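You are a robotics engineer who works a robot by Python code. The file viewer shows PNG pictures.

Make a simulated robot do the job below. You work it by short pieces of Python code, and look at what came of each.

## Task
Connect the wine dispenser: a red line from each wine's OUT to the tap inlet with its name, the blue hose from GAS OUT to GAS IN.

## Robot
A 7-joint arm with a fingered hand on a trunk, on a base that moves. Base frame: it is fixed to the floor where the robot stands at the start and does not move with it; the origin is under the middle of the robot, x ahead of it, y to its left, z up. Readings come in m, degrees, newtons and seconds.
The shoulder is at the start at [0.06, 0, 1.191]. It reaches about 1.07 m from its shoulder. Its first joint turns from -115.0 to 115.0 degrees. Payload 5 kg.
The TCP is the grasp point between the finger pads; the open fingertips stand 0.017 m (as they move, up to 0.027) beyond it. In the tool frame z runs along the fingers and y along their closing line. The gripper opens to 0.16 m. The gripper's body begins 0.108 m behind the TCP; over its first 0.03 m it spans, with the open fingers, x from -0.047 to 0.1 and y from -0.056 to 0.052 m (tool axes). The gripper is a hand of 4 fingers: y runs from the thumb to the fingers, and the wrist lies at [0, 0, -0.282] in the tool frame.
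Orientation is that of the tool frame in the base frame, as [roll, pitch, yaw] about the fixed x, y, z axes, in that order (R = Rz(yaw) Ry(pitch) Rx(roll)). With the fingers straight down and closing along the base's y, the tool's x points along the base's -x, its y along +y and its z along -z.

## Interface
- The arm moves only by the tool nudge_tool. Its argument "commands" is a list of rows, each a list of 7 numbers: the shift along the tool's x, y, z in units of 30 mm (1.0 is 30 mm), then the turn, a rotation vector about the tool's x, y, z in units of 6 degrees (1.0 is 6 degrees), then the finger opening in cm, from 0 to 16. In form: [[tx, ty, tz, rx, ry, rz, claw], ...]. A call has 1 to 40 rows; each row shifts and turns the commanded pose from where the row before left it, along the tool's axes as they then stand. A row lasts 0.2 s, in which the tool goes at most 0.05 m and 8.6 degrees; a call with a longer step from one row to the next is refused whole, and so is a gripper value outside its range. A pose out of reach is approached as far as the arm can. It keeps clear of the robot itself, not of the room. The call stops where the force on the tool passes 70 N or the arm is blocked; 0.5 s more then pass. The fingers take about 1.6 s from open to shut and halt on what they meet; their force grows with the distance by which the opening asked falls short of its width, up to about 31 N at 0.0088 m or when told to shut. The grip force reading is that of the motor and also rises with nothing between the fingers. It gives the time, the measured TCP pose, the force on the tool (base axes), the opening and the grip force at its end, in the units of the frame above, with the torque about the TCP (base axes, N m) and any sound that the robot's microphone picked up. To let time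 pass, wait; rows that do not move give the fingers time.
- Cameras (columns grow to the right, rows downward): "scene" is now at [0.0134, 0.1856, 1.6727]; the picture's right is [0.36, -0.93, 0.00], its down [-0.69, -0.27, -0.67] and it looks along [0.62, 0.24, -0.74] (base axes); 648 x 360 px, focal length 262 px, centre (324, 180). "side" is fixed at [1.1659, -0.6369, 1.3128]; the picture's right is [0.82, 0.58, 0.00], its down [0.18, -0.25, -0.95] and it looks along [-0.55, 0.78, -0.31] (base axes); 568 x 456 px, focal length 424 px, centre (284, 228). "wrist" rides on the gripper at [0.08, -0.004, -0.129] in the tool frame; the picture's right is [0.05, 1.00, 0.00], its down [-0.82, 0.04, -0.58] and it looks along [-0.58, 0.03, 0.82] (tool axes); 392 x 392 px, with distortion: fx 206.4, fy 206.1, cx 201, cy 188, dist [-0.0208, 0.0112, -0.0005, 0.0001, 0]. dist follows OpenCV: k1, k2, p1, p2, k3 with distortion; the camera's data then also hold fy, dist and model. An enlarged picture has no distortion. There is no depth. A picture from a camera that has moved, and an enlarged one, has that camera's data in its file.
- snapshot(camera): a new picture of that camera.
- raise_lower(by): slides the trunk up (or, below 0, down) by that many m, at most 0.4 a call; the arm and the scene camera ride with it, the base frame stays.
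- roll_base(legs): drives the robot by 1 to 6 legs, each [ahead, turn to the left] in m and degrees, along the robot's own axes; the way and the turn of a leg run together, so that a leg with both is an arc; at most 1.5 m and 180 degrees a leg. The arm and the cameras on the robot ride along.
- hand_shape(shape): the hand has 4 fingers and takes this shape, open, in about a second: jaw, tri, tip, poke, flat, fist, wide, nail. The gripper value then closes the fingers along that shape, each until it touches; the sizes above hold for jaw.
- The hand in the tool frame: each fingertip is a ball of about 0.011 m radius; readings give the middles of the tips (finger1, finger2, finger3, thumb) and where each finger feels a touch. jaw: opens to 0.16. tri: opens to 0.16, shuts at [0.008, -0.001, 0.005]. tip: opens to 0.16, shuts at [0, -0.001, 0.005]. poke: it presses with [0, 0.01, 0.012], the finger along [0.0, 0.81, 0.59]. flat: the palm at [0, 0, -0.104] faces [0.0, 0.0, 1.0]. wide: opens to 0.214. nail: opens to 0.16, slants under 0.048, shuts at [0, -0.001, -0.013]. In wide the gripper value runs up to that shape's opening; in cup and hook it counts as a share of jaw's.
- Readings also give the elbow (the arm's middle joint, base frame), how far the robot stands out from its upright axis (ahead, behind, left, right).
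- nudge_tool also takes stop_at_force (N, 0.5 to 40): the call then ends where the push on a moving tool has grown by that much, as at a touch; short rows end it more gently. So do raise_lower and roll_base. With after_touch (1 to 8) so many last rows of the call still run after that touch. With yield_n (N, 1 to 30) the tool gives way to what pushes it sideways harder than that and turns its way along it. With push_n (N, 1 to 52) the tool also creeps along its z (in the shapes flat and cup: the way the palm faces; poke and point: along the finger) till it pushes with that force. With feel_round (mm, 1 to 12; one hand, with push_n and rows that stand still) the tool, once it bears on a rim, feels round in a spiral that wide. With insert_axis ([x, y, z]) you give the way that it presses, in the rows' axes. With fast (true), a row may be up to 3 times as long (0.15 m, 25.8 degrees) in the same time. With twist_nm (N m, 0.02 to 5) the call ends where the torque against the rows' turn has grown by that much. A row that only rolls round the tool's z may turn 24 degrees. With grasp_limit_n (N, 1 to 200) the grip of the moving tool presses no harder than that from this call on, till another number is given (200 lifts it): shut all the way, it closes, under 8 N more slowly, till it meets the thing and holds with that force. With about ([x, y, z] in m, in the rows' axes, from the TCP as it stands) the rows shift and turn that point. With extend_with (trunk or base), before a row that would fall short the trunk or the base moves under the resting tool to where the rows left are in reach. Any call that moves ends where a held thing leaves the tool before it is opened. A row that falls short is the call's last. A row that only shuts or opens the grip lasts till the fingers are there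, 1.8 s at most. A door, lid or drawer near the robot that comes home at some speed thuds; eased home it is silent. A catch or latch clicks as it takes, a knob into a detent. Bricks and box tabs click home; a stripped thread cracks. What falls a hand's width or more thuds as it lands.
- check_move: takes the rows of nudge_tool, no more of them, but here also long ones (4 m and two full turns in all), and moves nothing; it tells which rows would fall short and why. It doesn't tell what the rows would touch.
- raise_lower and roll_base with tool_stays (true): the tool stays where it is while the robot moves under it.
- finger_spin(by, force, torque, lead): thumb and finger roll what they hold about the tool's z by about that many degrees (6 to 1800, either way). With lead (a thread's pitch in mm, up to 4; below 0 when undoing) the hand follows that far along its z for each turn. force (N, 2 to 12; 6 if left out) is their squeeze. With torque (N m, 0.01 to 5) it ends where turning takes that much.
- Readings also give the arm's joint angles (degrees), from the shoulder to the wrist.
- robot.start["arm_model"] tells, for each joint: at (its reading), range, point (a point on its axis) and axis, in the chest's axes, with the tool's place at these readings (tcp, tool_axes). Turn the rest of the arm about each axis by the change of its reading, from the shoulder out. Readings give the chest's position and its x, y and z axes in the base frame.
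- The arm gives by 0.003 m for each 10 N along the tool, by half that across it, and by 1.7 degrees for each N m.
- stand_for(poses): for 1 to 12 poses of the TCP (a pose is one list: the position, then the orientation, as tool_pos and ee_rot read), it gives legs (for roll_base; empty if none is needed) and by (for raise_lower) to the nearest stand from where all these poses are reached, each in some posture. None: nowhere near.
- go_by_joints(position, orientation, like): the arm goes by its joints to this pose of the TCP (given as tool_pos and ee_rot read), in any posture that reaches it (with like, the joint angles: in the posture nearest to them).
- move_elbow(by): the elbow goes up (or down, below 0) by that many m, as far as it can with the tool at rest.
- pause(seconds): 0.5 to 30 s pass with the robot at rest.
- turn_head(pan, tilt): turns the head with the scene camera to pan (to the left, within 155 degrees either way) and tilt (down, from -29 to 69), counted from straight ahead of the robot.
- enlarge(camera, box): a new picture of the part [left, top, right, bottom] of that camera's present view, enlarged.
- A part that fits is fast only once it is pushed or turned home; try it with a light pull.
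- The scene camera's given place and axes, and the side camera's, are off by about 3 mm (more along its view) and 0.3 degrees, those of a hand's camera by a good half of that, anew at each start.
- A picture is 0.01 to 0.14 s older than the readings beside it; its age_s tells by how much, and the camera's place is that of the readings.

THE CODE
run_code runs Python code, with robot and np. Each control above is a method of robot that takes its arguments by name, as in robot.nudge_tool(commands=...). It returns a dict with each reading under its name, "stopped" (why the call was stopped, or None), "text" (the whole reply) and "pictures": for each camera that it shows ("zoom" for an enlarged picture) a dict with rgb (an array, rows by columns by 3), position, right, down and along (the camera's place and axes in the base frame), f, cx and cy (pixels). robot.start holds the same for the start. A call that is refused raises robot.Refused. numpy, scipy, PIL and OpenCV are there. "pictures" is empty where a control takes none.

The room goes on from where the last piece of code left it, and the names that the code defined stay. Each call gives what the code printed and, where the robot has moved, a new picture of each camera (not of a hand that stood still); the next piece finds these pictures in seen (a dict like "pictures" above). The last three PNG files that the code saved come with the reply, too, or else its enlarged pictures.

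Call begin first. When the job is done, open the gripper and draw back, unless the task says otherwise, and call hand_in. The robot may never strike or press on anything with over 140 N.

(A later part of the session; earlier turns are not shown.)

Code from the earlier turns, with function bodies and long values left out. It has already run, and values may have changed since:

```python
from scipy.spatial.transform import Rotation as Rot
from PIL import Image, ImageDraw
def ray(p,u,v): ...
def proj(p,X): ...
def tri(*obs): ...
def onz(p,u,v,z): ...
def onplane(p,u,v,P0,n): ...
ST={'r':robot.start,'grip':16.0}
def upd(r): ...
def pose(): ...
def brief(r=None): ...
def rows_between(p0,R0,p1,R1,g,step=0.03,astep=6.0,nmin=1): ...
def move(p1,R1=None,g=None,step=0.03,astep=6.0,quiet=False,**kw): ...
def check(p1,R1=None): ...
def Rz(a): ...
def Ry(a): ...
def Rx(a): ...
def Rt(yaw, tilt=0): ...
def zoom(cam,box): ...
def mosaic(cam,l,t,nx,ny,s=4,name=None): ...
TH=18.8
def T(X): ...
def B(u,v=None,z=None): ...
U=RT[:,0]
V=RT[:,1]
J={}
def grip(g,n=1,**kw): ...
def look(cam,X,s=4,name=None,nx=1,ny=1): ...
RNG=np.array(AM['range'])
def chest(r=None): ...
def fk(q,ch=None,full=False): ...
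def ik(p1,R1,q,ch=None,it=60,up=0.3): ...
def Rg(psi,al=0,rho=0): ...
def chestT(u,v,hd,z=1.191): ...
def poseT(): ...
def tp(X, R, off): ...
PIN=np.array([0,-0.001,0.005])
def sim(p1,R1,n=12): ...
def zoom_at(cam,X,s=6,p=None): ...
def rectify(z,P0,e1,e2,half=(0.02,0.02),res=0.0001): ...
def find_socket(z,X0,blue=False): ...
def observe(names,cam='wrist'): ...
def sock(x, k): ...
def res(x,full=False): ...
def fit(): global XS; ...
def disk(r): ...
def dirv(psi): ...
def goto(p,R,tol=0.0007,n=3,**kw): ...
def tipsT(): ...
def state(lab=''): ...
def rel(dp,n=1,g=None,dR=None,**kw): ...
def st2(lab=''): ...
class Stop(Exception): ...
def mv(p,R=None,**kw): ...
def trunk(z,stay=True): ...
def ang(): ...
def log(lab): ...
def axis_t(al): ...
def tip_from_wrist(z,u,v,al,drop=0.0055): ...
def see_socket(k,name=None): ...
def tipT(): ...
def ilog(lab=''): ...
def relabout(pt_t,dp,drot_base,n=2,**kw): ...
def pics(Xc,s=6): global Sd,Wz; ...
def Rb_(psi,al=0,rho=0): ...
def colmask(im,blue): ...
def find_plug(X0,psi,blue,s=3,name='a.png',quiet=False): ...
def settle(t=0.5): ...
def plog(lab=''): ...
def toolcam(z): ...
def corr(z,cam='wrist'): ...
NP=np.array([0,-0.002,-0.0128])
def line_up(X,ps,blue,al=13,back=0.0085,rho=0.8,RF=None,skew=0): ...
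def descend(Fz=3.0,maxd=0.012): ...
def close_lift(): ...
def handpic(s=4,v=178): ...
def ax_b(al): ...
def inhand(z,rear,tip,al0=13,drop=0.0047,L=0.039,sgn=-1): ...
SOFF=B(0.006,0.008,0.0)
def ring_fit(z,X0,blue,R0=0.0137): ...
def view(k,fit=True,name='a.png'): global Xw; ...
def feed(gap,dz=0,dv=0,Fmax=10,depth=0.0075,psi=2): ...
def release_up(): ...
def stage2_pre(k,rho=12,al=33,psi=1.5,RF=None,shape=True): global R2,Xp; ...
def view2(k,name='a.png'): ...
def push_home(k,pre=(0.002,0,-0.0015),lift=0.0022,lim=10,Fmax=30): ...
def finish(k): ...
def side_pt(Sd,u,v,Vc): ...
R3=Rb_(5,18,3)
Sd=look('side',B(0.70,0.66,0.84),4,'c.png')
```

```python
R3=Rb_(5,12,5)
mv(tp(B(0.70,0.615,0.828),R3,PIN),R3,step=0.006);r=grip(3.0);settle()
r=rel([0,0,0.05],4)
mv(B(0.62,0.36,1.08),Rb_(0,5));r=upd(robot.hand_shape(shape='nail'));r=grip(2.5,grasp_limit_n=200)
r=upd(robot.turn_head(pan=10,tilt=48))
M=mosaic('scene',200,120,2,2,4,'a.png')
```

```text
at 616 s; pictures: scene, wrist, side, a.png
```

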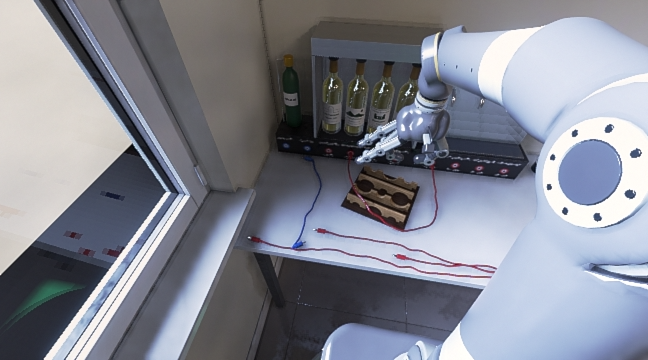

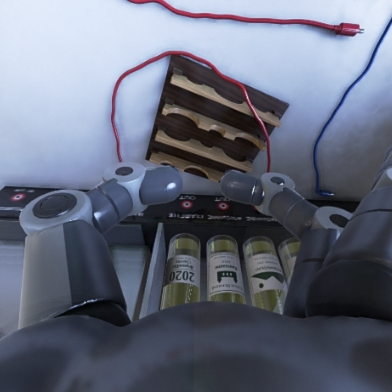

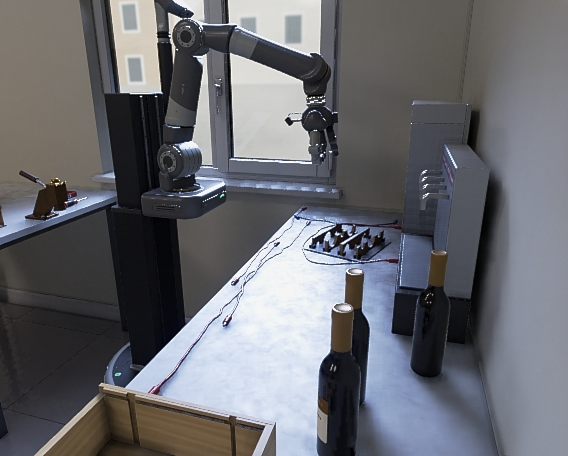

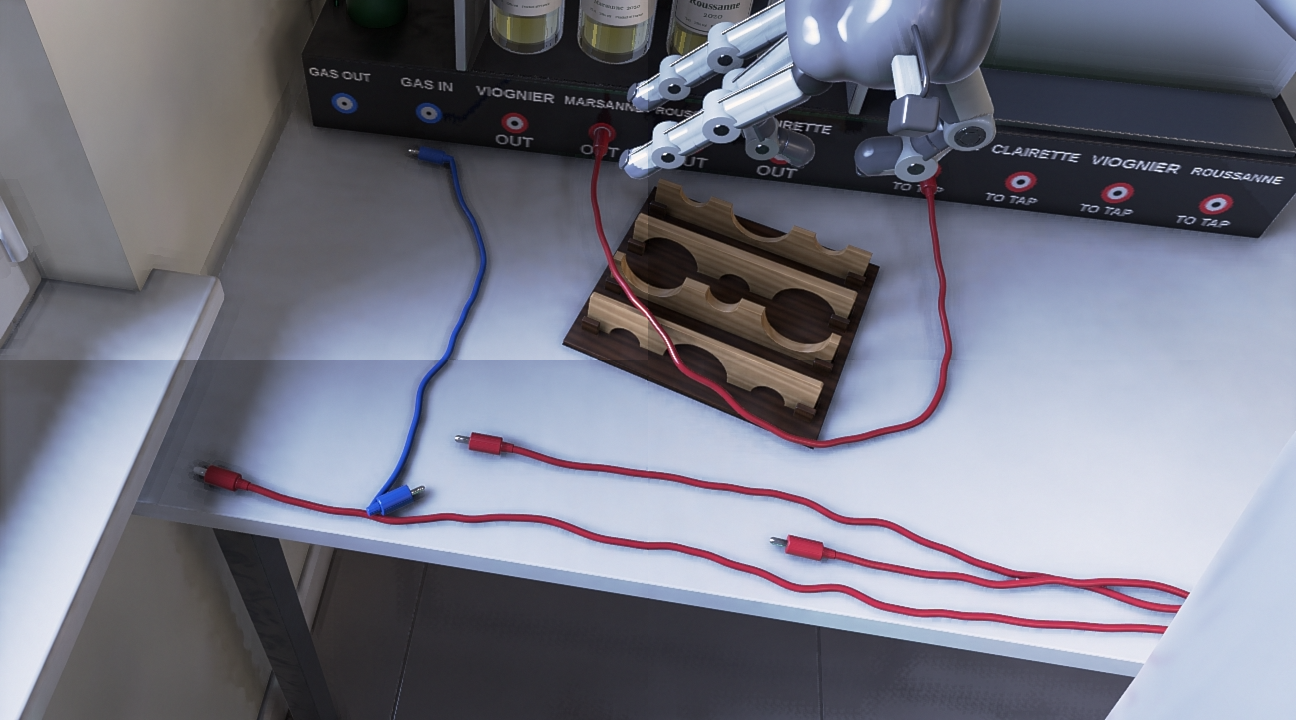

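```python
import inspect
r=robot.snapshot(camera='scene');Image.fromarray(r['pictures']['scene']['rgb']).resize((1296,720),Image.BICUBIC).save('a.png')
r=robot.snapshot(camera='side');Image.fromarray(r['pictures']['side']['rgb']).resize((1136,912),Image.BICUBIC).save('b.png')
print(ST['r']['text'])
```

```text
time_s: 615.7
tool_pos: [0.4711, 0.5409, 1.0796]
ee_rot: [179.8, 5.0, -161.1]
ft_force: [0.3, -0.3, -0.5]
wrist_torque: [0.0, 0.02, -0.01]
opening: 0.025
gripper_force: 0.1
shape: nail
fingertips: [[0.0297, 0.1252, -0.0151], [0.0002, 0.0233, -0.0117], [-0.0306, 0.1244, -0.015], [0.0002, -0.0265, -0.0138]]
joint angles: [9.0, 6.1, 14.5, 104.6, -23.3, 76.2, -105.9]
elbow: [0.0999, 0.374, 1.4622]
trunk travel left (down, up): [-0.689, 0.301]
robot x, y, heading: [-0.0353, 0.3364, 18.5]
stands out: [0.584, 0.302, 0.345, 0.345]
chest position: [-0.0342, 0.3335, 1.0803]
chest axes: [[0.9493, 0.3144, -0.0001], [-0.3144, 0.9493, -0.0001], [0.0, 0.0001, 1.0]]
head pan, tilt: [10.1, 48.0]
at 616 s; pictures: a.png, b.png
```

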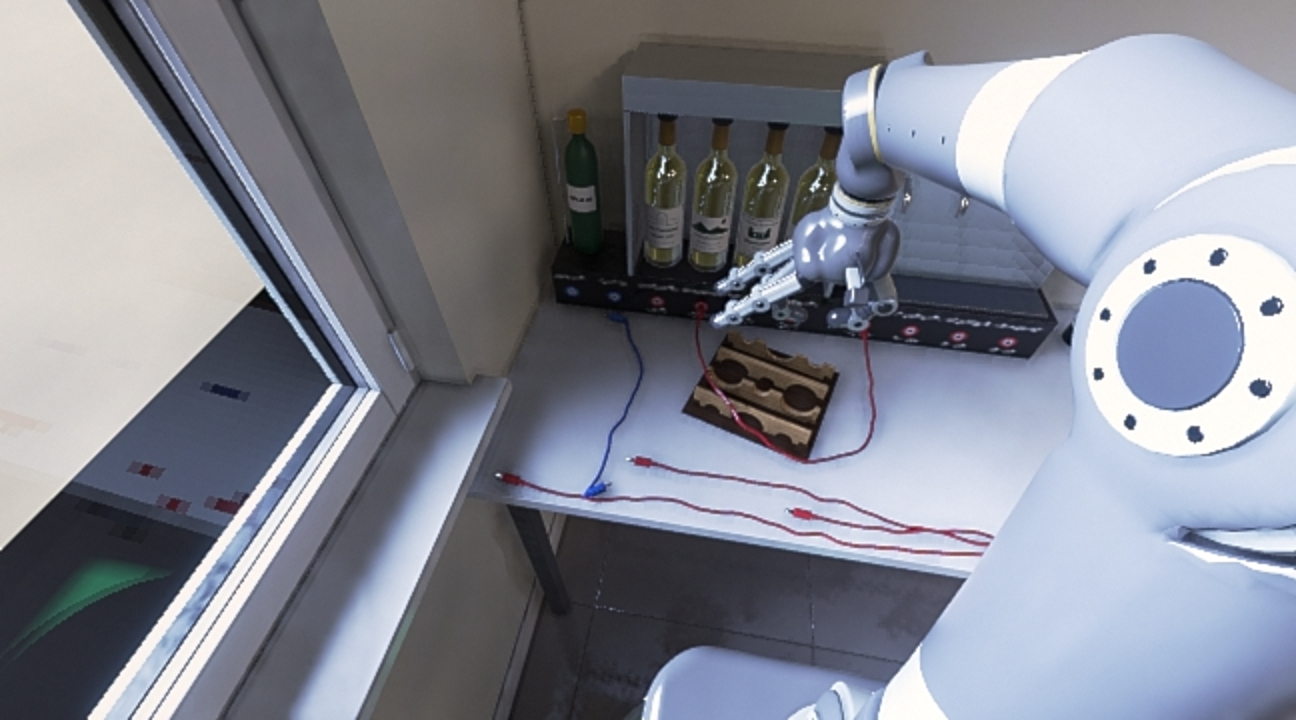

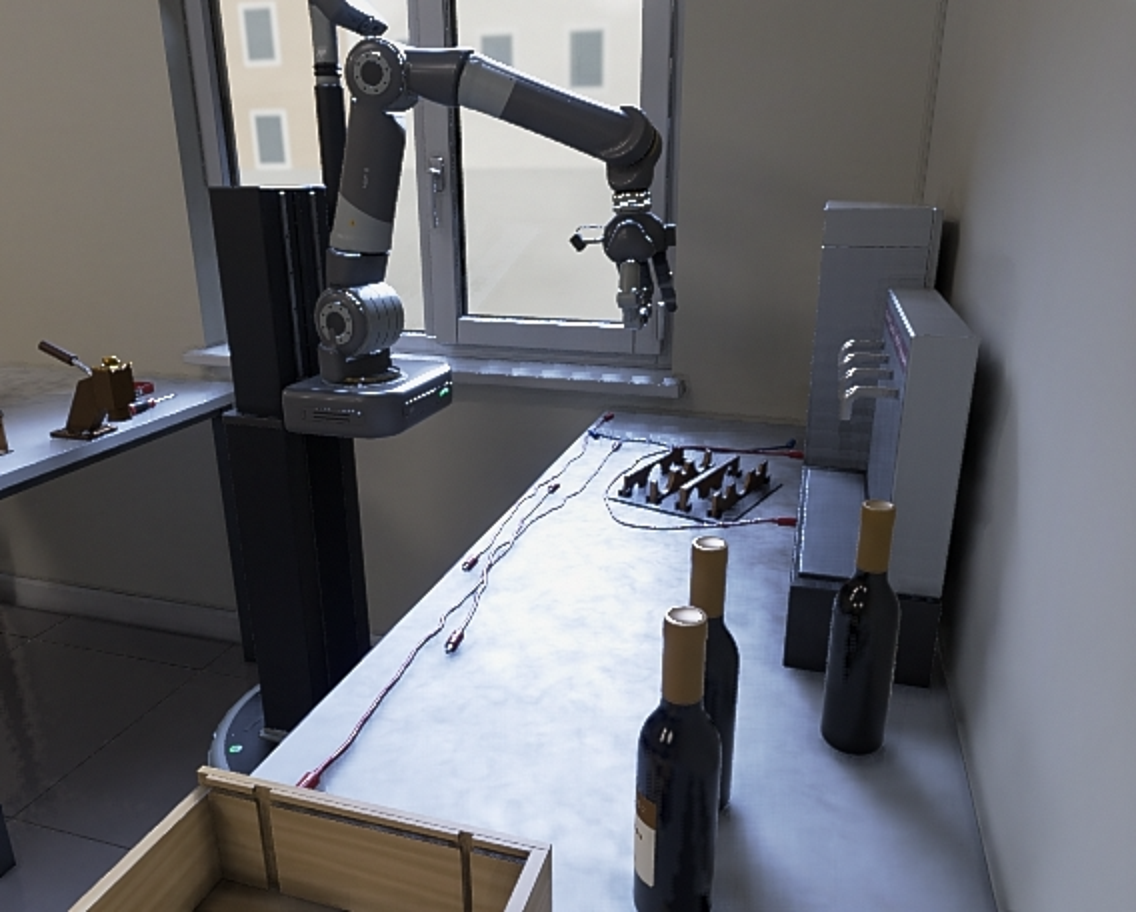

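```python
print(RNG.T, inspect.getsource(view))
TIP0=np.array([-0.0306,-0.0028,-0.0022])
def pick_pose(u,v,psi):
    R=Rb_(psi,13,0.8);return tp(B(u,v,0.81),R,NP),R
def ins_pose(k,rho):
    R=Rb_(8,14,rho);return tp(B(J[k]),R,TIP0),R
def st2_pose(k,rho):
    R=Rb_(1.5,33,rho);return tp(B(J[k])-0.035*U,R,PIN),R
def trace(ch,seq,q=None):
    q=np.array([9.0, 6.1, 14.5, 104.6, -23.3, 76.2, -105.9]) if q is None else q
    p0,R0=fk(q,ch)
    for lab,(p1,R1) in seq:
        rv=Rot.from_matrix(R0.T@R1).as_rotvec();n=12;mn=999
        for i in range(1,n+1):
            q,e,a=ik(p0+(p1-p0)*i/n,R0@Rot.from_rotvec(rv*i/n).as_matrix(),q,ch,it=12,up=0.1);mn=min(mn,abs(q[5]))
        print(' ',lab,np.round(q),round(e,4),round(a,1),'min|j6|',round(mn));p0,R0=p1,R1
for v in (0.10,0.02):
    print('V',v);ch=chestT(0.075,v,0,1.08)
    trace(ch,[('CL',pick_pose(0.485,0.317,90)),('CO',ins_pose('CO',25)),('CO2',st2_pose('CO',25)),('CR',pick_pose(0.5,-0.455,-90)),('CT',ins_pose('CT',15)),('CT2',st2_pose('CT',15)),('BL',pick_pose(0.53,0.575,90)),('RO',ins_pose('RO',20)),('RO2',st2_pose('RO',20)),('BR',pick_pose(0.52,-0.19,-90)),('RT',ins_pose('RT',15)),('RT2',st2_pose('RT',15)),('DR',pick_pose(0.465,0,-90)),('VT',ins_pose('VT',15)),('VT2',st2_pose('VT',15))])
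```

```text
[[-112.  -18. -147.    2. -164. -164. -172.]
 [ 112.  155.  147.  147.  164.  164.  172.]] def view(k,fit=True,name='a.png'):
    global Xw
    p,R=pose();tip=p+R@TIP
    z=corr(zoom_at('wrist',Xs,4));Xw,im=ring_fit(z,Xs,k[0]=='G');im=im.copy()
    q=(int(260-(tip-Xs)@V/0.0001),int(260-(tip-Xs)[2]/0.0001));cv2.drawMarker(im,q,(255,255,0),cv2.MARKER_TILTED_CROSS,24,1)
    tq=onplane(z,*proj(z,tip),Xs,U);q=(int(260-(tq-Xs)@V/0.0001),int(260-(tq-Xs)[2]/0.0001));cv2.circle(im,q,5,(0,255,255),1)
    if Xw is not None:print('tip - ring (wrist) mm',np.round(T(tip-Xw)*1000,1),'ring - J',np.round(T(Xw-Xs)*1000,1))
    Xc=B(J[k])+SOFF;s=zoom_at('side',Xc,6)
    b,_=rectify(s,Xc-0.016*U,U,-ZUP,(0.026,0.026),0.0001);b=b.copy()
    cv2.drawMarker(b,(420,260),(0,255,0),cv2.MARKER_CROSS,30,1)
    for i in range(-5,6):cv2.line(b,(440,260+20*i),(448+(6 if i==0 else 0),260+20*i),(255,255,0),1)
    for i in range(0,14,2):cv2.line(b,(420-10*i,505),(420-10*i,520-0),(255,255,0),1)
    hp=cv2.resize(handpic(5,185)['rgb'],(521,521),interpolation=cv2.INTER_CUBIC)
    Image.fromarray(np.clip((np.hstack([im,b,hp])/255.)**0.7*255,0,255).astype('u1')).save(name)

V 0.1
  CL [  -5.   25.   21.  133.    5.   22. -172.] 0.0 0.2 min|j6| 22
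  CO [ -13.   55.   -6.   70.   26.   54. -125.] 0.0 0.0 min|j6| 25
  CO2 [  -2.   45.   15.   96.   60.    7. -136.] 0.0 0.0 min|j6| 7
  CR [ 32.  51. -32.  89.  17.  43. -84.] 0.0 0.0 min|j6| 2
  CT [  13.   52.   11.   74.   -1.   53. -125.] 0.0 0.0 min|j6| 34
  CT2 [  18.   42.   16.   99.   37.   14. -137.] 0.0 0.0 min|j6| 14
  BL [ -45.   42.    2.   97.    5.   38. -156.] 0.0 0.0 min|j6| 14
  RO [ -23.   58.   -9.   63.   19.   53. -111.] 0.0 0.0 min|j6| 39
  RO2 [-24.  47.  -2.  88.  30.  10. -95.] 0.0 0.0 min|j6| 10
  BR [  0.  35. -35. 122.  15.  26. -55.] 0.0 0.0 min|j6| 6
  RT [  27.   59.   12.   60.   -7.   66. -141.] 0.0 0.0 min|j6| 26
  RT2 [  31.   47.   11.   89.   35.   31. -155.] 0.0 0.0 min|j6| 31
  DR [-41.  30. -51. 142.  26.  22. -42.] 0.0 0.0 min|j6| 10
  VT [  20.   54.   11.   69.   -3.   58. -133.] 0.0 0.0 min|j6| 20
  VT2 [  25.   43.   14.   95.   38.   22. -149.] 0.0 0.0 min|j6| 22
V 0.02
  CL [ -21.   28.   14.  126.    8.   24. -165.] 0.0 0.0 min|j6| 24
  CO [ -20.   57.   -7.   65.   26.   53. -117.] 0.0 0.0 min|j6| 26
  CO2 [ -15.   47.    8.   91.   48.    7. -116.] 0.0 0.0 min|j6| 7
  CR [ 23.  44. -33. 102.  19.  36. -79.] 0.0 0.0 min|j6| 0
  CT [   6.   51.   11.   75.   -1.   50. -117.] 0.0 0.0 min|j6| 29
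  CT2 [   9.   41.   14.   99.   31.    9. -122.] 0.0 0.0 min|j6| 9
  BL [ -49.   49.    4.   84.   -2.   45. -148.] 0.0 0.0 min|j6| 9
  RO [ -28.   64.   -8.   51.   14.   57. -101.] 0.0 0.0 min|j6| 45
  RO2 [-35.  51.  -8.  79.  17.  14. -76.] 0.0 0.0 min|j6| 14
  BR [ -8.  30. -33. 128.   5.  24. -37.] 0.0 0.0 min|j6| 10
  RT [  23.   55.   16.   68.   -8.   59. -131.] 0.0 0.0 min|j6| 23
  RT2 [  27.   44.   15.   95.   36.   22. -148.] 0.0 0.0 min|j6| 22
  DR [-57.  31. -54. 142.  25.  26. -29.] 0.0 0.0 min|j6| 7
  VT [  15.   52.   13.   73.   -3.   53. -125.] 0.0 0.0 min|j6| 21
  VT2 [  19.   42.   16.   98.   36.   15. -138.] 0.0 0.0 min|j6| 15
at 616 s; pictures: none, as the robot has not moved
```

```python
mv(B(0.60,0.36,1.12),Rb_(0,5))
r=upd(robot.roll_base(legs=[[0,90]],tool_stays=True));brief();print(r['robot x, y, heading'],T(np.r_[r['robot x, y, heading'][:2],0]))
if not r['stopped']:
    r=upd(robot.roll_base(legs=[[-0.277,0]],tool_stays=True));brief();print(r['robot x, y, heading'],T(np.r_[r['robot x, y, heading'][:2],0]))
if not r['stopped']:
    r=upd(robot.roll_base(legs=[[0,float(TH-r['robot x, y, heading'][2])]],tool_stays=True));brief();print(r['robot x, y, heading'],T(np.r_[r['robot x, y, heading'][:2],0]))
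```

```text
{'stopped': None, 'tool_pos': [0.4525, 0.527, 1.1197], 'ee_rot': [180.0, 4.8, -161.7], 'ft_force': [0.5, 0.8, -0.4], 'wrist_torque': [0.01, 0.01, -0.01], 'opening': 0.025, 'gripper_force': 0.0, 'joint angles': [62.9, 12.4, -35.0, 92.9, -17.0, 86.0, -124.7], 'elbow': [0.0462, 0.4573, 1.4506]}
[-0.0364, 0.3321, 107.4] [0.0726 0.3261 0.    ]
{'stopped': None, 'tool_pos': [0.4525, 0.5268, 1.1193], 'ee_rot': [180.0, 4.8, -161.8], 'ft_force': [0.7, 0.3, -0.3], 'wrist_torque': [-0.01, 0.0, 0.01], 'opening': 0.025, 'gripper_force': 0.1, 'joint angles': [44.1, 21.1, -25.7, 80.7, -19.4, 90.6, -96.9], 'elbow': [0.1212, 0.277, 1.4246]}
[0.0465, 0.0725, 107.3] [0.0674 0.0536 0.    ]
{'stopped': None, 'tool_pos': [0.4655, 0.516, 1.1206], 'ee_rot': [-179.7, 4.8, -163.4], 'ft_force': [-0.4, -0.4, 0.9], 'wrist_torque': [-0.02, 0.0, 0.01], 'opening': 0.025, 'gripper_force': 0.0, 'joint angles': [-20.7, 16.9, 16.9, 85.2, -34.6, 89.5, -76.9], 'elbow': [0.2163, 0.1921, 1.435]}
[0.0495, 0.0712, 17.4] [0.0698 0.0514 0.    ]
at 649 s; pictures: scene, wrist, side
```

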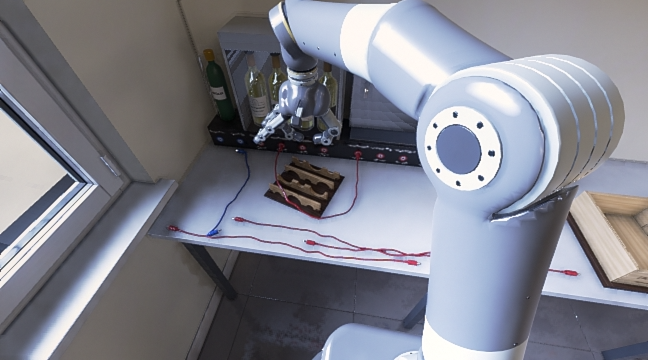

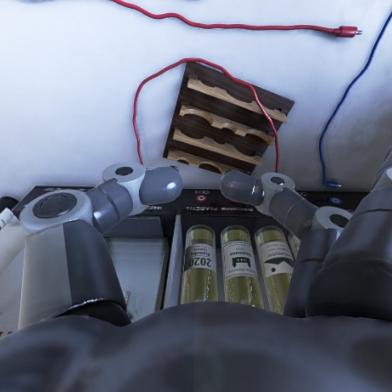

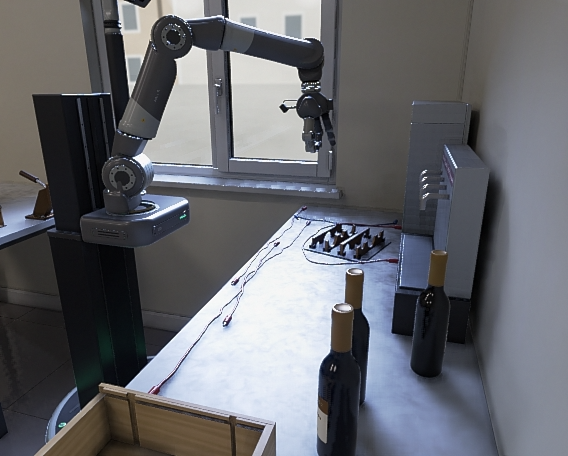

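```python
def meas_ring(k,s=5):
    X0=B(J[k]).copy()
    for it in range(2):
        z=corr(zoom_at('wrist',X0,s));Xr,im=ring_fit(z,X0,k[0]=='G')
        if Xr is None:return None,im
        o=z['position'];d=Xr-o;X0=o+d*(0.8403-o[2])/d[2]
    return T(X0),im
R=Rb_(0,20);mv(tp(B(0.76,0.06,0.90),R,NP),R);settle();brief()
ims=[]
for k in ['CT','VT']:
    X,im=meas_ring(k,3);ims.append(im);print(k,X,None if X is None else np.round((X-J[k])*1000,1))
Image.fromarray(np.hstack(ims)).save('a.png')
```

```text
{'stopped': None, 'tool_pos': [0.7015, 0.3054, 0.8874], 'ee_rot': [179.9, 20.1, -160.9], 'ft_force': [0.1, 0.3, -0.4], 'wrist_torque': [-0.03, 0.02, -0.01], 'opening': 0.025, 'gripper_force': 0.1, 'joint angles': [5.8, 30.2, 10.7, 103.9, -20.3, 30.9, -86.9], 'elbow': [0.3284, 0.1431, 1.3939]}
ring inliers 101 of 101
ring inliers 101 of 101
CT [0.8907 0.108  0.8403] [ 1.2  1.6 -0. ]
ring inliers 84 of 84
ring inliers 88 of 88
VT [0.8914 0.018  0.8403] [ 1.8  1.7 -0. ]
at 653 s; pictures: scene, wrist, side, a.png
```

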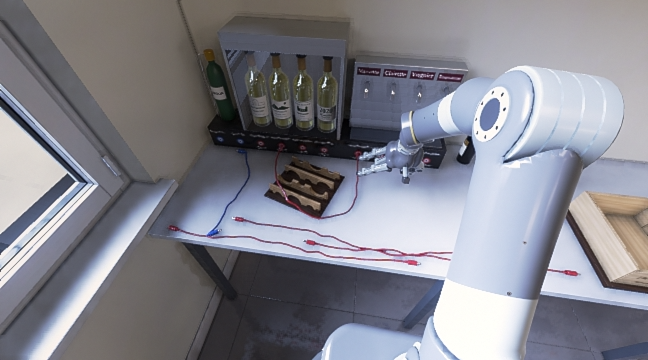

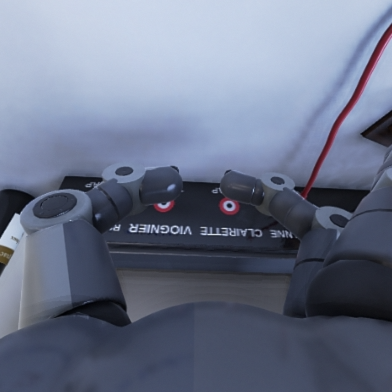

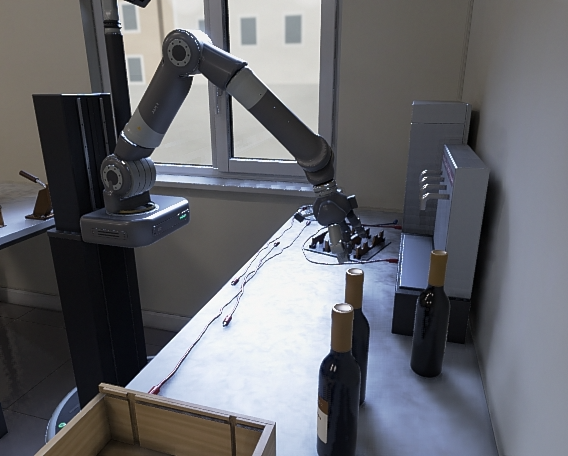

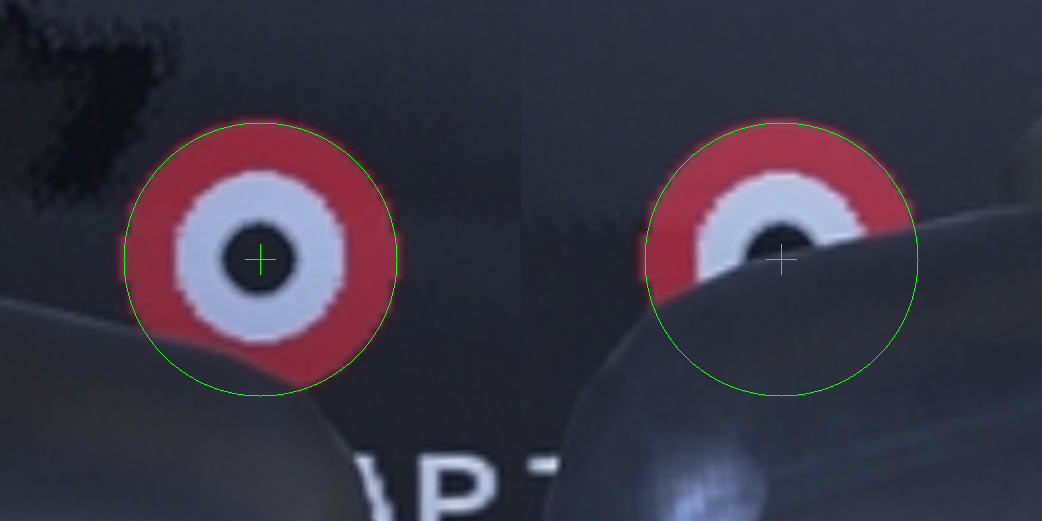

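```python
MEAS={'CT':np.array([0.8907,0.108,0.8403])}
ims=[]
R=Rb_(0,12)
for k,v,h in [('RT',-0.074,0.91),('VT',0.016,0.91)]:
    mv(tp(B(0.79,v,h),R,NP),R);settle();X,im=meas_ring(k,3);ims.append(im);print(k,X,None if X is None else np.round((X-J[k])*1000,1));MEAS[k]=X
mv(tp(B(0.76,0.1,0.95),R,NP),R)
R=Rb_(0,17)
for k,v,h in [('CO',0.338,0.92),('RO',0.428,0.92)]:
    mv(tp(B(0.78,v,h),R,NP),R);settle();X,im=meas_ring(k,3);ims.append(im);print(k,X,None if X is None else np.round((X-J[k])*1000,1));MEAS[k]=X
Image.fromarray(np.hstack(ims)).resize((1400,350)).save('a.png');brief()
```

```text
ring inliers 101 of 101
ring inliers 101 of 101
RT [ 0.8929 -0.071   0.8403] [ 3.2  2.8 -0. ]
ring inliers 101 of 101
ring inliers 101 of 101
VT [0.8923 0.0189 0.8403] [ 2.7  2.7 -0. ]
ring inliers 98 of 101
ring inliers 101 of 101
CO [0.8928 0.3384 0.8403] [ 3.7  0.9 -0. ]
ring inliers 98 of 101
ring inliers 101 of 101
RO [0.8934 0.4284 0.8403] [ 4.4  0.8 -0. ]
{'stopped': None, 'tool_pos': [0.6026, 0.6602, 0.9086], 'ee_rot': [-179.9, 17.3, -161.2], 'ft_force': [0.3, -0.4, -0.8], 'wrist_torque': [0.0, -0.02, -0.02], 'opening': 0.025, 'gripper_force': 0.1, 'joint angles': [-30.3, 48.3, 8.6, 67.1, -36.8, 60.9, -61.7], 'elbow': [0.3162, 0.3244, 1.3084]}
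at 661 s; pictures: scene, wrist, side, a.png
```

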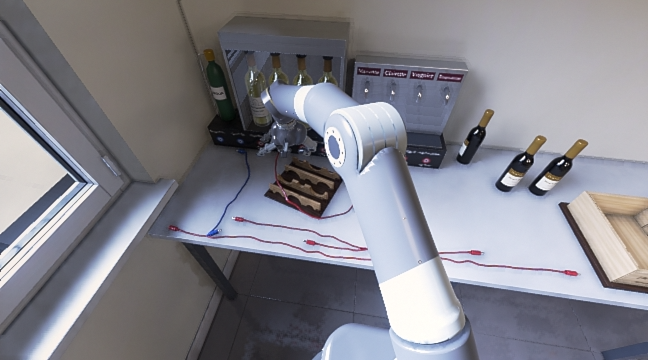

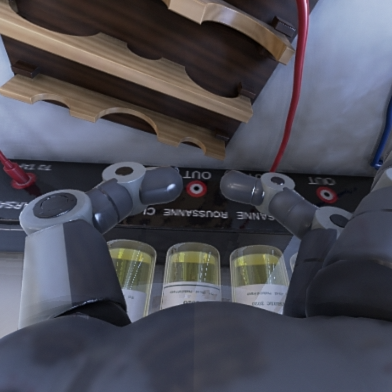

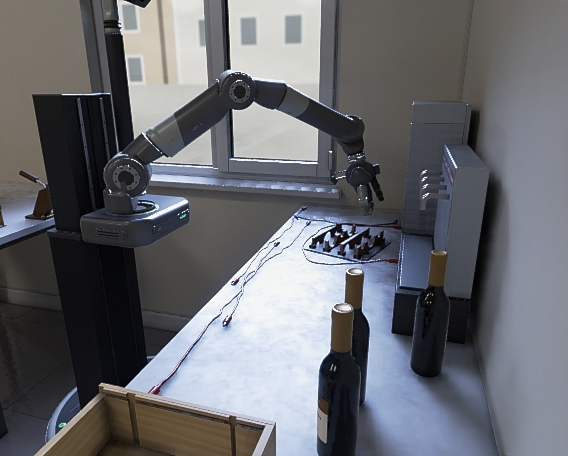

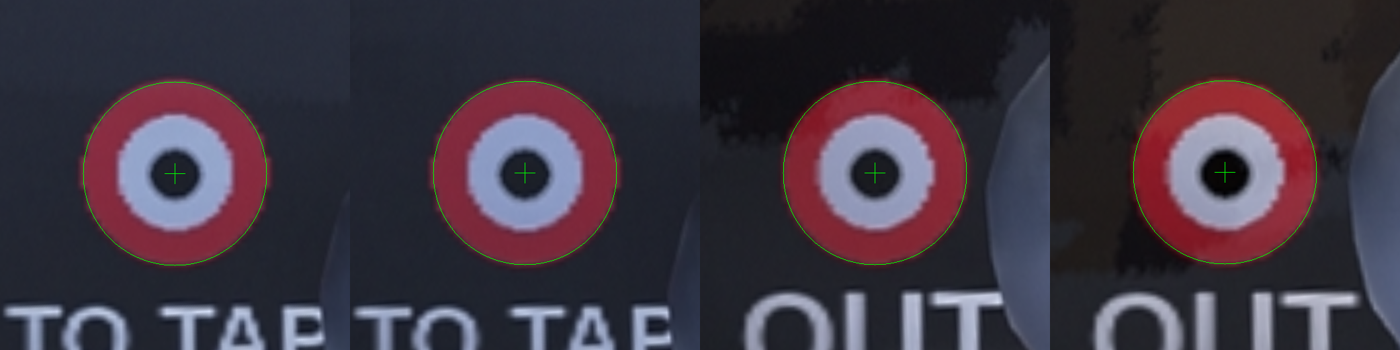

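```python
J0={k:v.copy() for k,v in J.items()};SOFF0=SOFF.copy()
for k in J:
    J[k]=J0[k]+np.array([0.003,0.0012 if k[1]!='T' else 0.0024,0])
SOFF=SOFF0-B(0.003,0.002,0)
R=Rb_(0,10);mv(tp(B(0.70,0.38,0.97),R,NP),R)
R=Rb_(90,13,0.8);sim(tp(B(0.487,0.31,0.87),R,NP),R)
mv(tp(B(0.50,0.31,0.93),R,NP),R);brief()
mv(tp(B(0.487,0.31,0.865),R,NP),R);settle();brief()
X,ps=find_plug(B(0.487,0.319,0.8072),90,False)
```

```text
sim [   9.   24.   44.  128.  -19.   34. -150.] 0.0 0.0
{'stopped': None, 'tool_pos': [0.3704, 0.4564, 0.9198], 'ee_rot': [179.3, 12.9, -71.0], 'ft_force': [0.5, -0.4, -0.5], 'wrist_torque': [0.02, -0.04, -0.01], 'opening': 0.025, 'gripper_force': 0.2, 'joint angles': [10.8, 16.8, 44.9, 123.5, -12.1, 44.7, -160.7], 'elbow': [0.2373, 0.1314, 1.4413]}
{'stopped': None, 'tool_pos': [0.3577, 0.4512, 0.8506], 'ee_rot': [179.1, 12.9, -71.7], 'ft_force': [-0.1, -0.3, 0.6], 'wrist_torque': [0.02, -0.01, 0.0], 'opening': 0.025, 'gripper_force': 0.0, 'joint angles': [5.1, 23.8, 39.9, 127.7, -15.8, 32.4, -151.3], 'elbow': [0.2793, 0.1521, 1.4208]}
plug [0.4842 0.3219 0.8072] psi 85.5 w 14.2 len 33.6
at 668 s; pictures: scene, wrist, side, a.png
```

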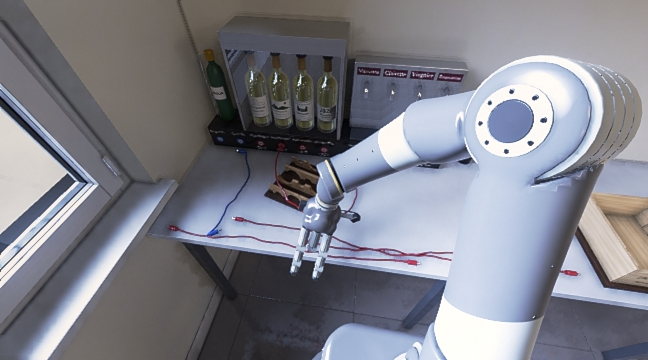

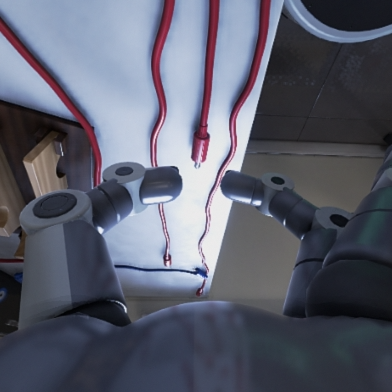

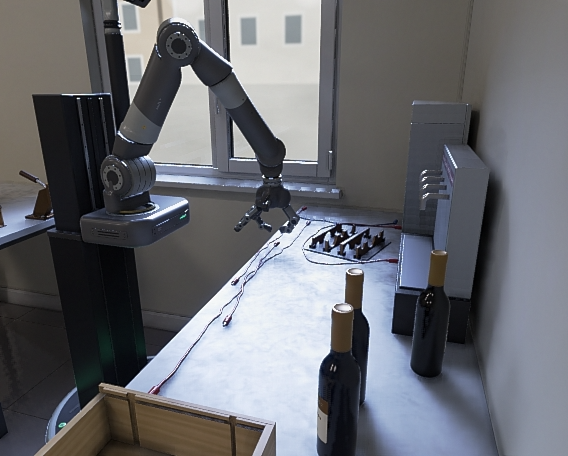

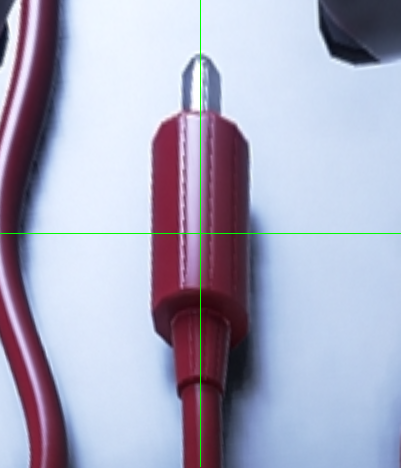

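```python
X,ps=line_up(X,ps,False)
r=grip(1.9);r=settle();state('narrow')
z=handpic(3,170);Image.fromarray(np.clip((z['rgb']/255.)**0.7*255,0,255).astype('u1')).resize((784,784),Image.BICUBIC).save('b.png')
```

```text
plug [0.4838 0.3243 0.8072] psi 85.4 w 14.2 len 35.8
plug [0.4846 0.3241 0.8072] psi 85.3 w 14.2 len 37.2
residual mm [-0.4  0.1]
narrow F [-0.29, 0.14, 0.21] op 0.0189 gf 0.0 z [13.8 17.3 22.2 17.5] tips [-0.0004, 0.02, -0.0123] [0.0002, -0.0223, -0.0131] touch None
at 672 s; pictures: scene, wrist, side, a.png, b.png
```

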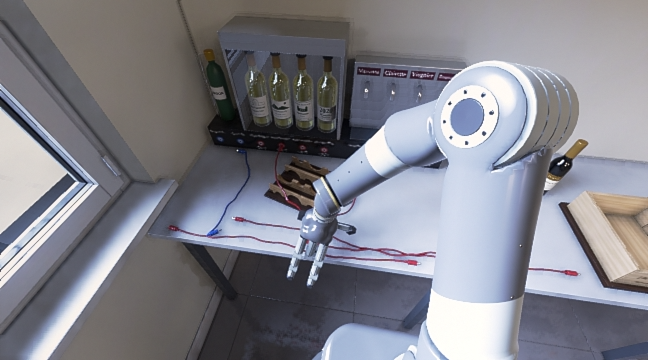

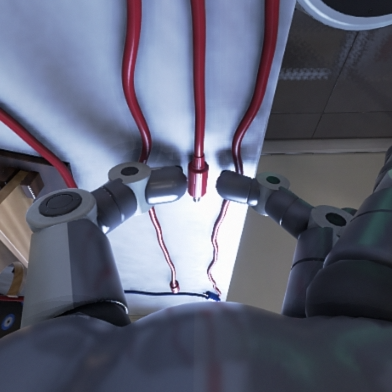

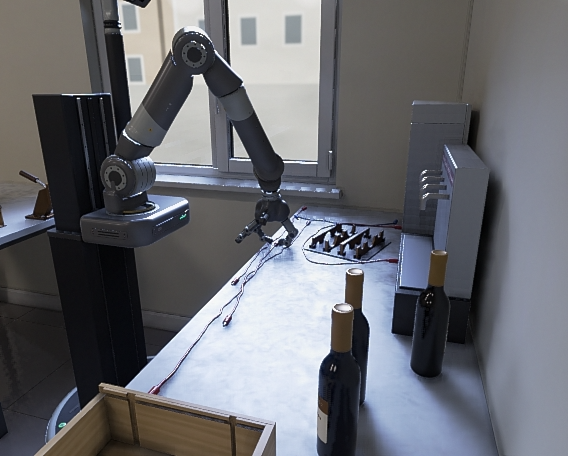

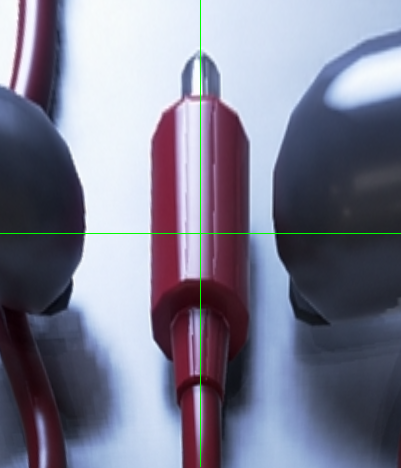

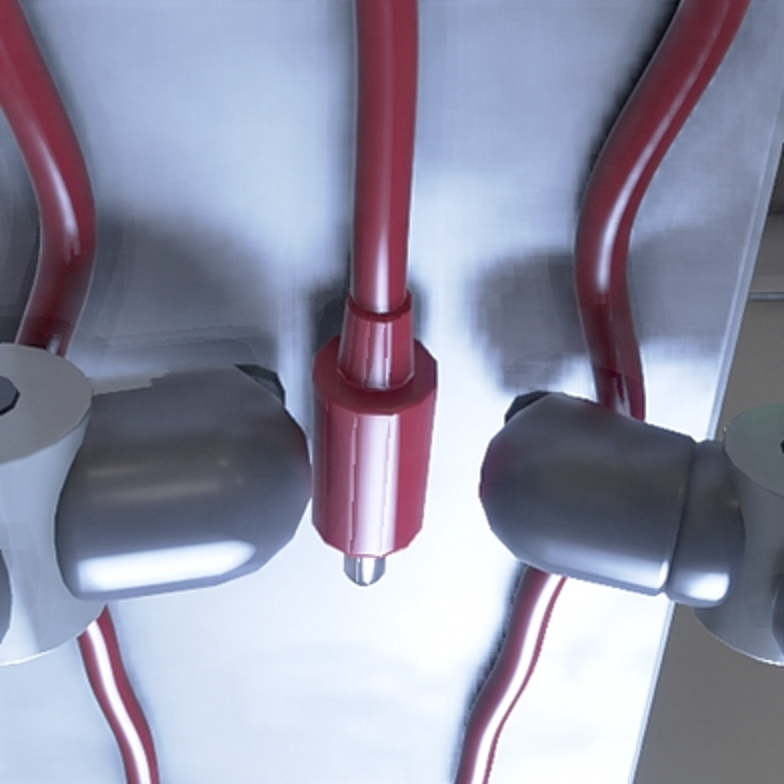

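```python
r=rel(0.0027*dirv(ps-90),1)
descend(3.5)
def show(s=3,v=170,name='b.png'):
    z=handpic(s,v);Image.fromarray(np.clip((z['rgb']/255.)**0.7*255,0,255).astype('u1')).resize((784,784),Image.BICUBIC).save(name);return z
z=show()
```

```text
down F [-1.7, -1.2, 9.3] op 0.0196 gf 0.0 z [10.4 12.5 24.6 14.3] tips [0.0, 0.0207, -0.0113] [0.0007, -0.022, -0.0139] touch [None, None, None, [0.008, -0.0129, -0.002]]
at 675 s; pictures: scene, wrist, side, b.png
```

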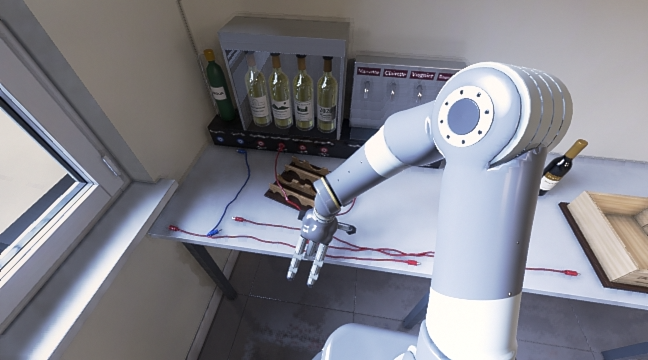

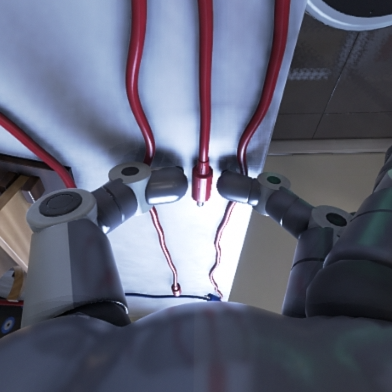

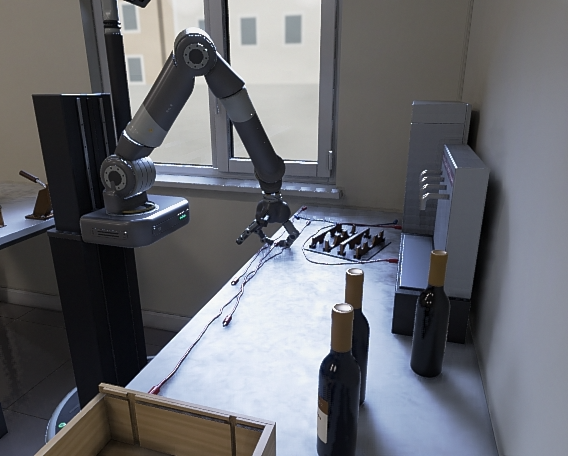

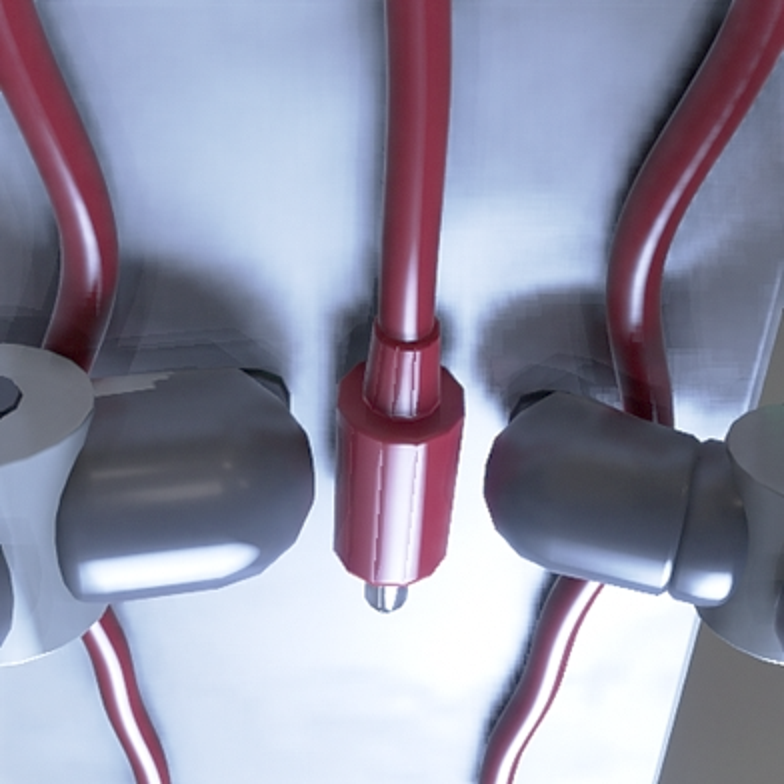

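```python
r=rel([0,0,0.0006],1);state('eased')
close_lift()
z=handpic();Image.fromarray(np.clip((z['rgb']/255.)**0.7*255,0,255).astype('u1')).resize((784,784),Image.BICUBIC).save('a.png')
```

```text
eased F [-0.6, -1.2, 9.4] op 0.0196 gf 0.1 z [10.4 12.5 24.6 14.3] tips [0.0, 0.0207, -0.0113] [0.0007, -0.022, -0.0139] touch [None, None, None, [0.007, -0.013, -0.0019]]
shut t 679.0 op 0.0144 gf 5.6 F [-0.5, 0.5, 7.3] [11.7 13.7] [([0.2, -9.1, 2.0], 12), ([0.2, 11.2, 2.5], 13)]
lift t 680.2 op 0.0131 gf 4.7 F [0.7, -0.2, -1.1] [41.2 43.2] [([1.1, -7.3, 2.4], 20), ([0.8, 12.5, 2.5], 12)]
full t 681.2 op 0.0086 gf 31.2 F [-0.4, 0.0, -0.3] [41.4 43.1] [([-2.9, -6.4, 4.4], 39), ([-0.2, 8.5, 5.6], 33)]
wait t 682.7 op 0.0086 gf 30.9 F [-0.5, 0.0, -0.4] [41.4 43.1] [([-2.9, -7.8, 4.4], 34), ([-0.9, 8.8, 5.1], 30)]
at 683 s; pictures: scene, wrist, side, b.png, a.png
```

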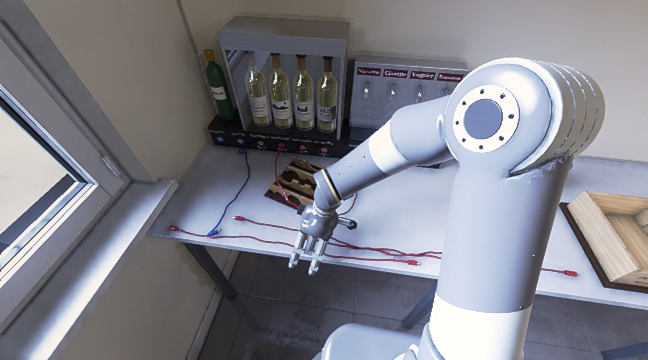

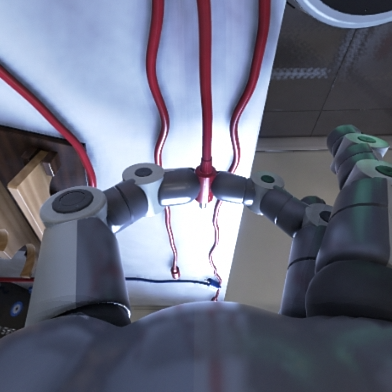

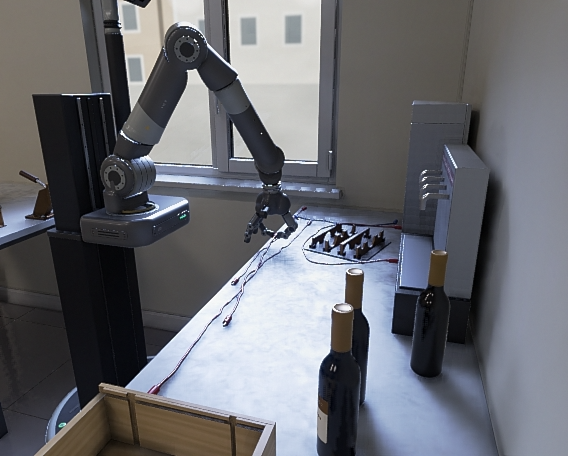

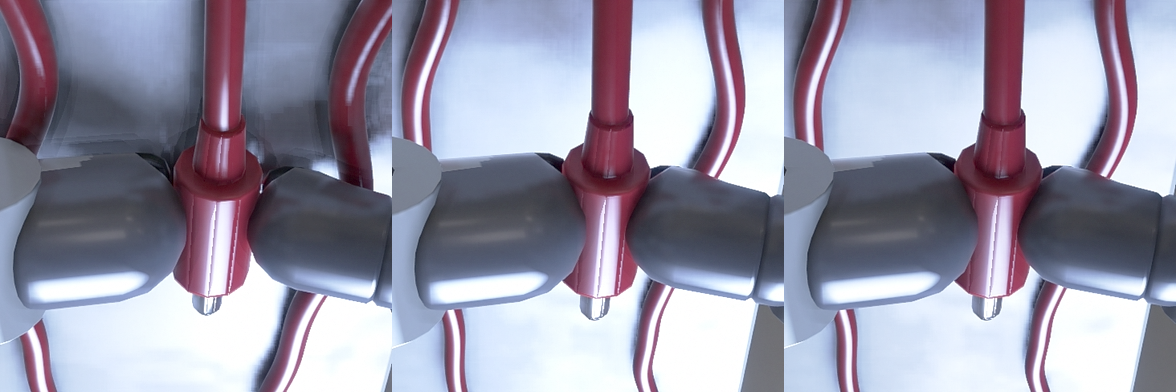

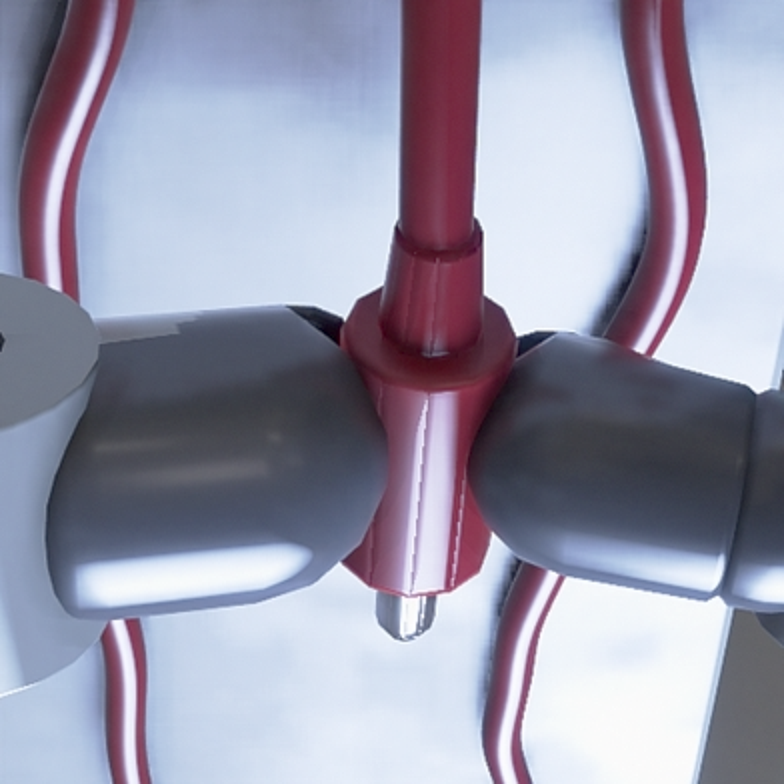

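```python
TIP,al=inhand(z,(214.5,168),(202,314))
k='CO';Xs=B(J[k]);Ri=Rb_(8,14,25)
R=Rb_(80,13,0.8);mv(tp(B(0.52,0.30,0.93),R,NP),R,step=0.015);log('up')
R=Rb_(45,13,5);mv(tp(B(0.66,0.30,0.97),R,NP),R,step=0.012,astep=4);log('mid')
```

```text
al_eff 9.75 skew 0.0 tip [-0.0306  0.0033 -0.0028] tip ahead of pinch 31.8 fit 0.06
up t 684.5 op 0.0085 gf 30.5 F [0.3, 0.2, -0.5] [128.4 130.1] [([-1.3, -6.8, 3.6], 29), ([-2.1, 8.3, 5.3], 34)]
mid t 687.7 op 0.0084 gf 30.7 F [-0.4, -0.2, 0.0] [173.9 173.6] [([-1.2, -7.1, 4.0], 30), ([-1.1, 9.4, 5.0], 29)]
at 688 s; pictures: scene, wrist, side
```

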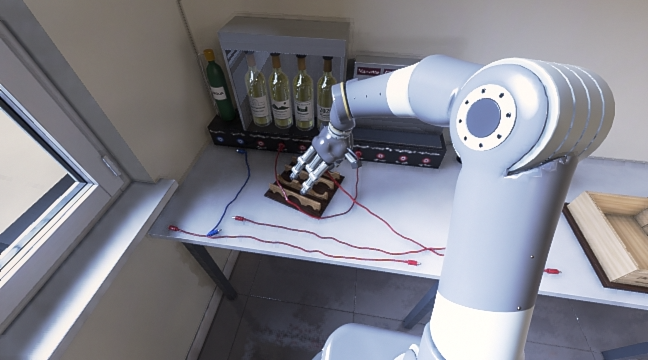

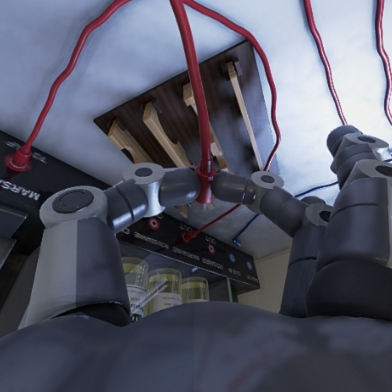

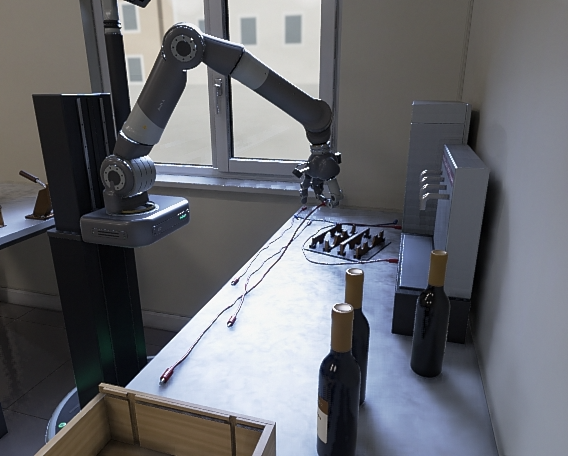

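```python
mv(tp(Xs-0.04*U+[0,0,0.08],Ri,TIP),Ri,step=0.012,astep=4);log('above')
mv(tp(Xs-0.02*U+[0,0,0.025],Ri,TIP),Ri,step=0.01,stop_at_force=6)
mv(tp(Xs-0.012*U,Ri,TIP),Ri,step=0.006,stop_at_force=5);settle();ilog('pre');print(np.round(tipsT(),3))
view(k);print(ST['r']['joint angles'])
```

```text
above t 691.8 op 0.0086 gf 31.2 F [0.3, -0.2, -0.6] [129.1 118.7] [([-1.5, -7.7, 4.4], 31), ([-1.3, 8.5, 5.4], 33)]
pre tip-sock [-13.4   1.1  -0.7] F [-0.  -0.6  0.7] M [ 0.    0.03 -0.03] gf 13.7 op 0.0086 sp [0.0945, 0.0056] [([-2.3, -8.5, 6.2], 38), ([-1.7, 10.8, 4.8], 25)]
[[0.809 0.423 0.857]
 [0.846 0.347 0.847]
 [0.868 0.425 0.871]
 [0.849 0.318 0.835]]
ring inliers 101 of 101
tip - ring (wrist) mm [-13.4   0.4  -0.7] ring - J [0.  0.7 0. ]
[-3.0, 57.7, 21.8, 68.5, -3.9, 45.7, -101.2]
at 698 s; pictures: scene, wrist, side, a.png
```

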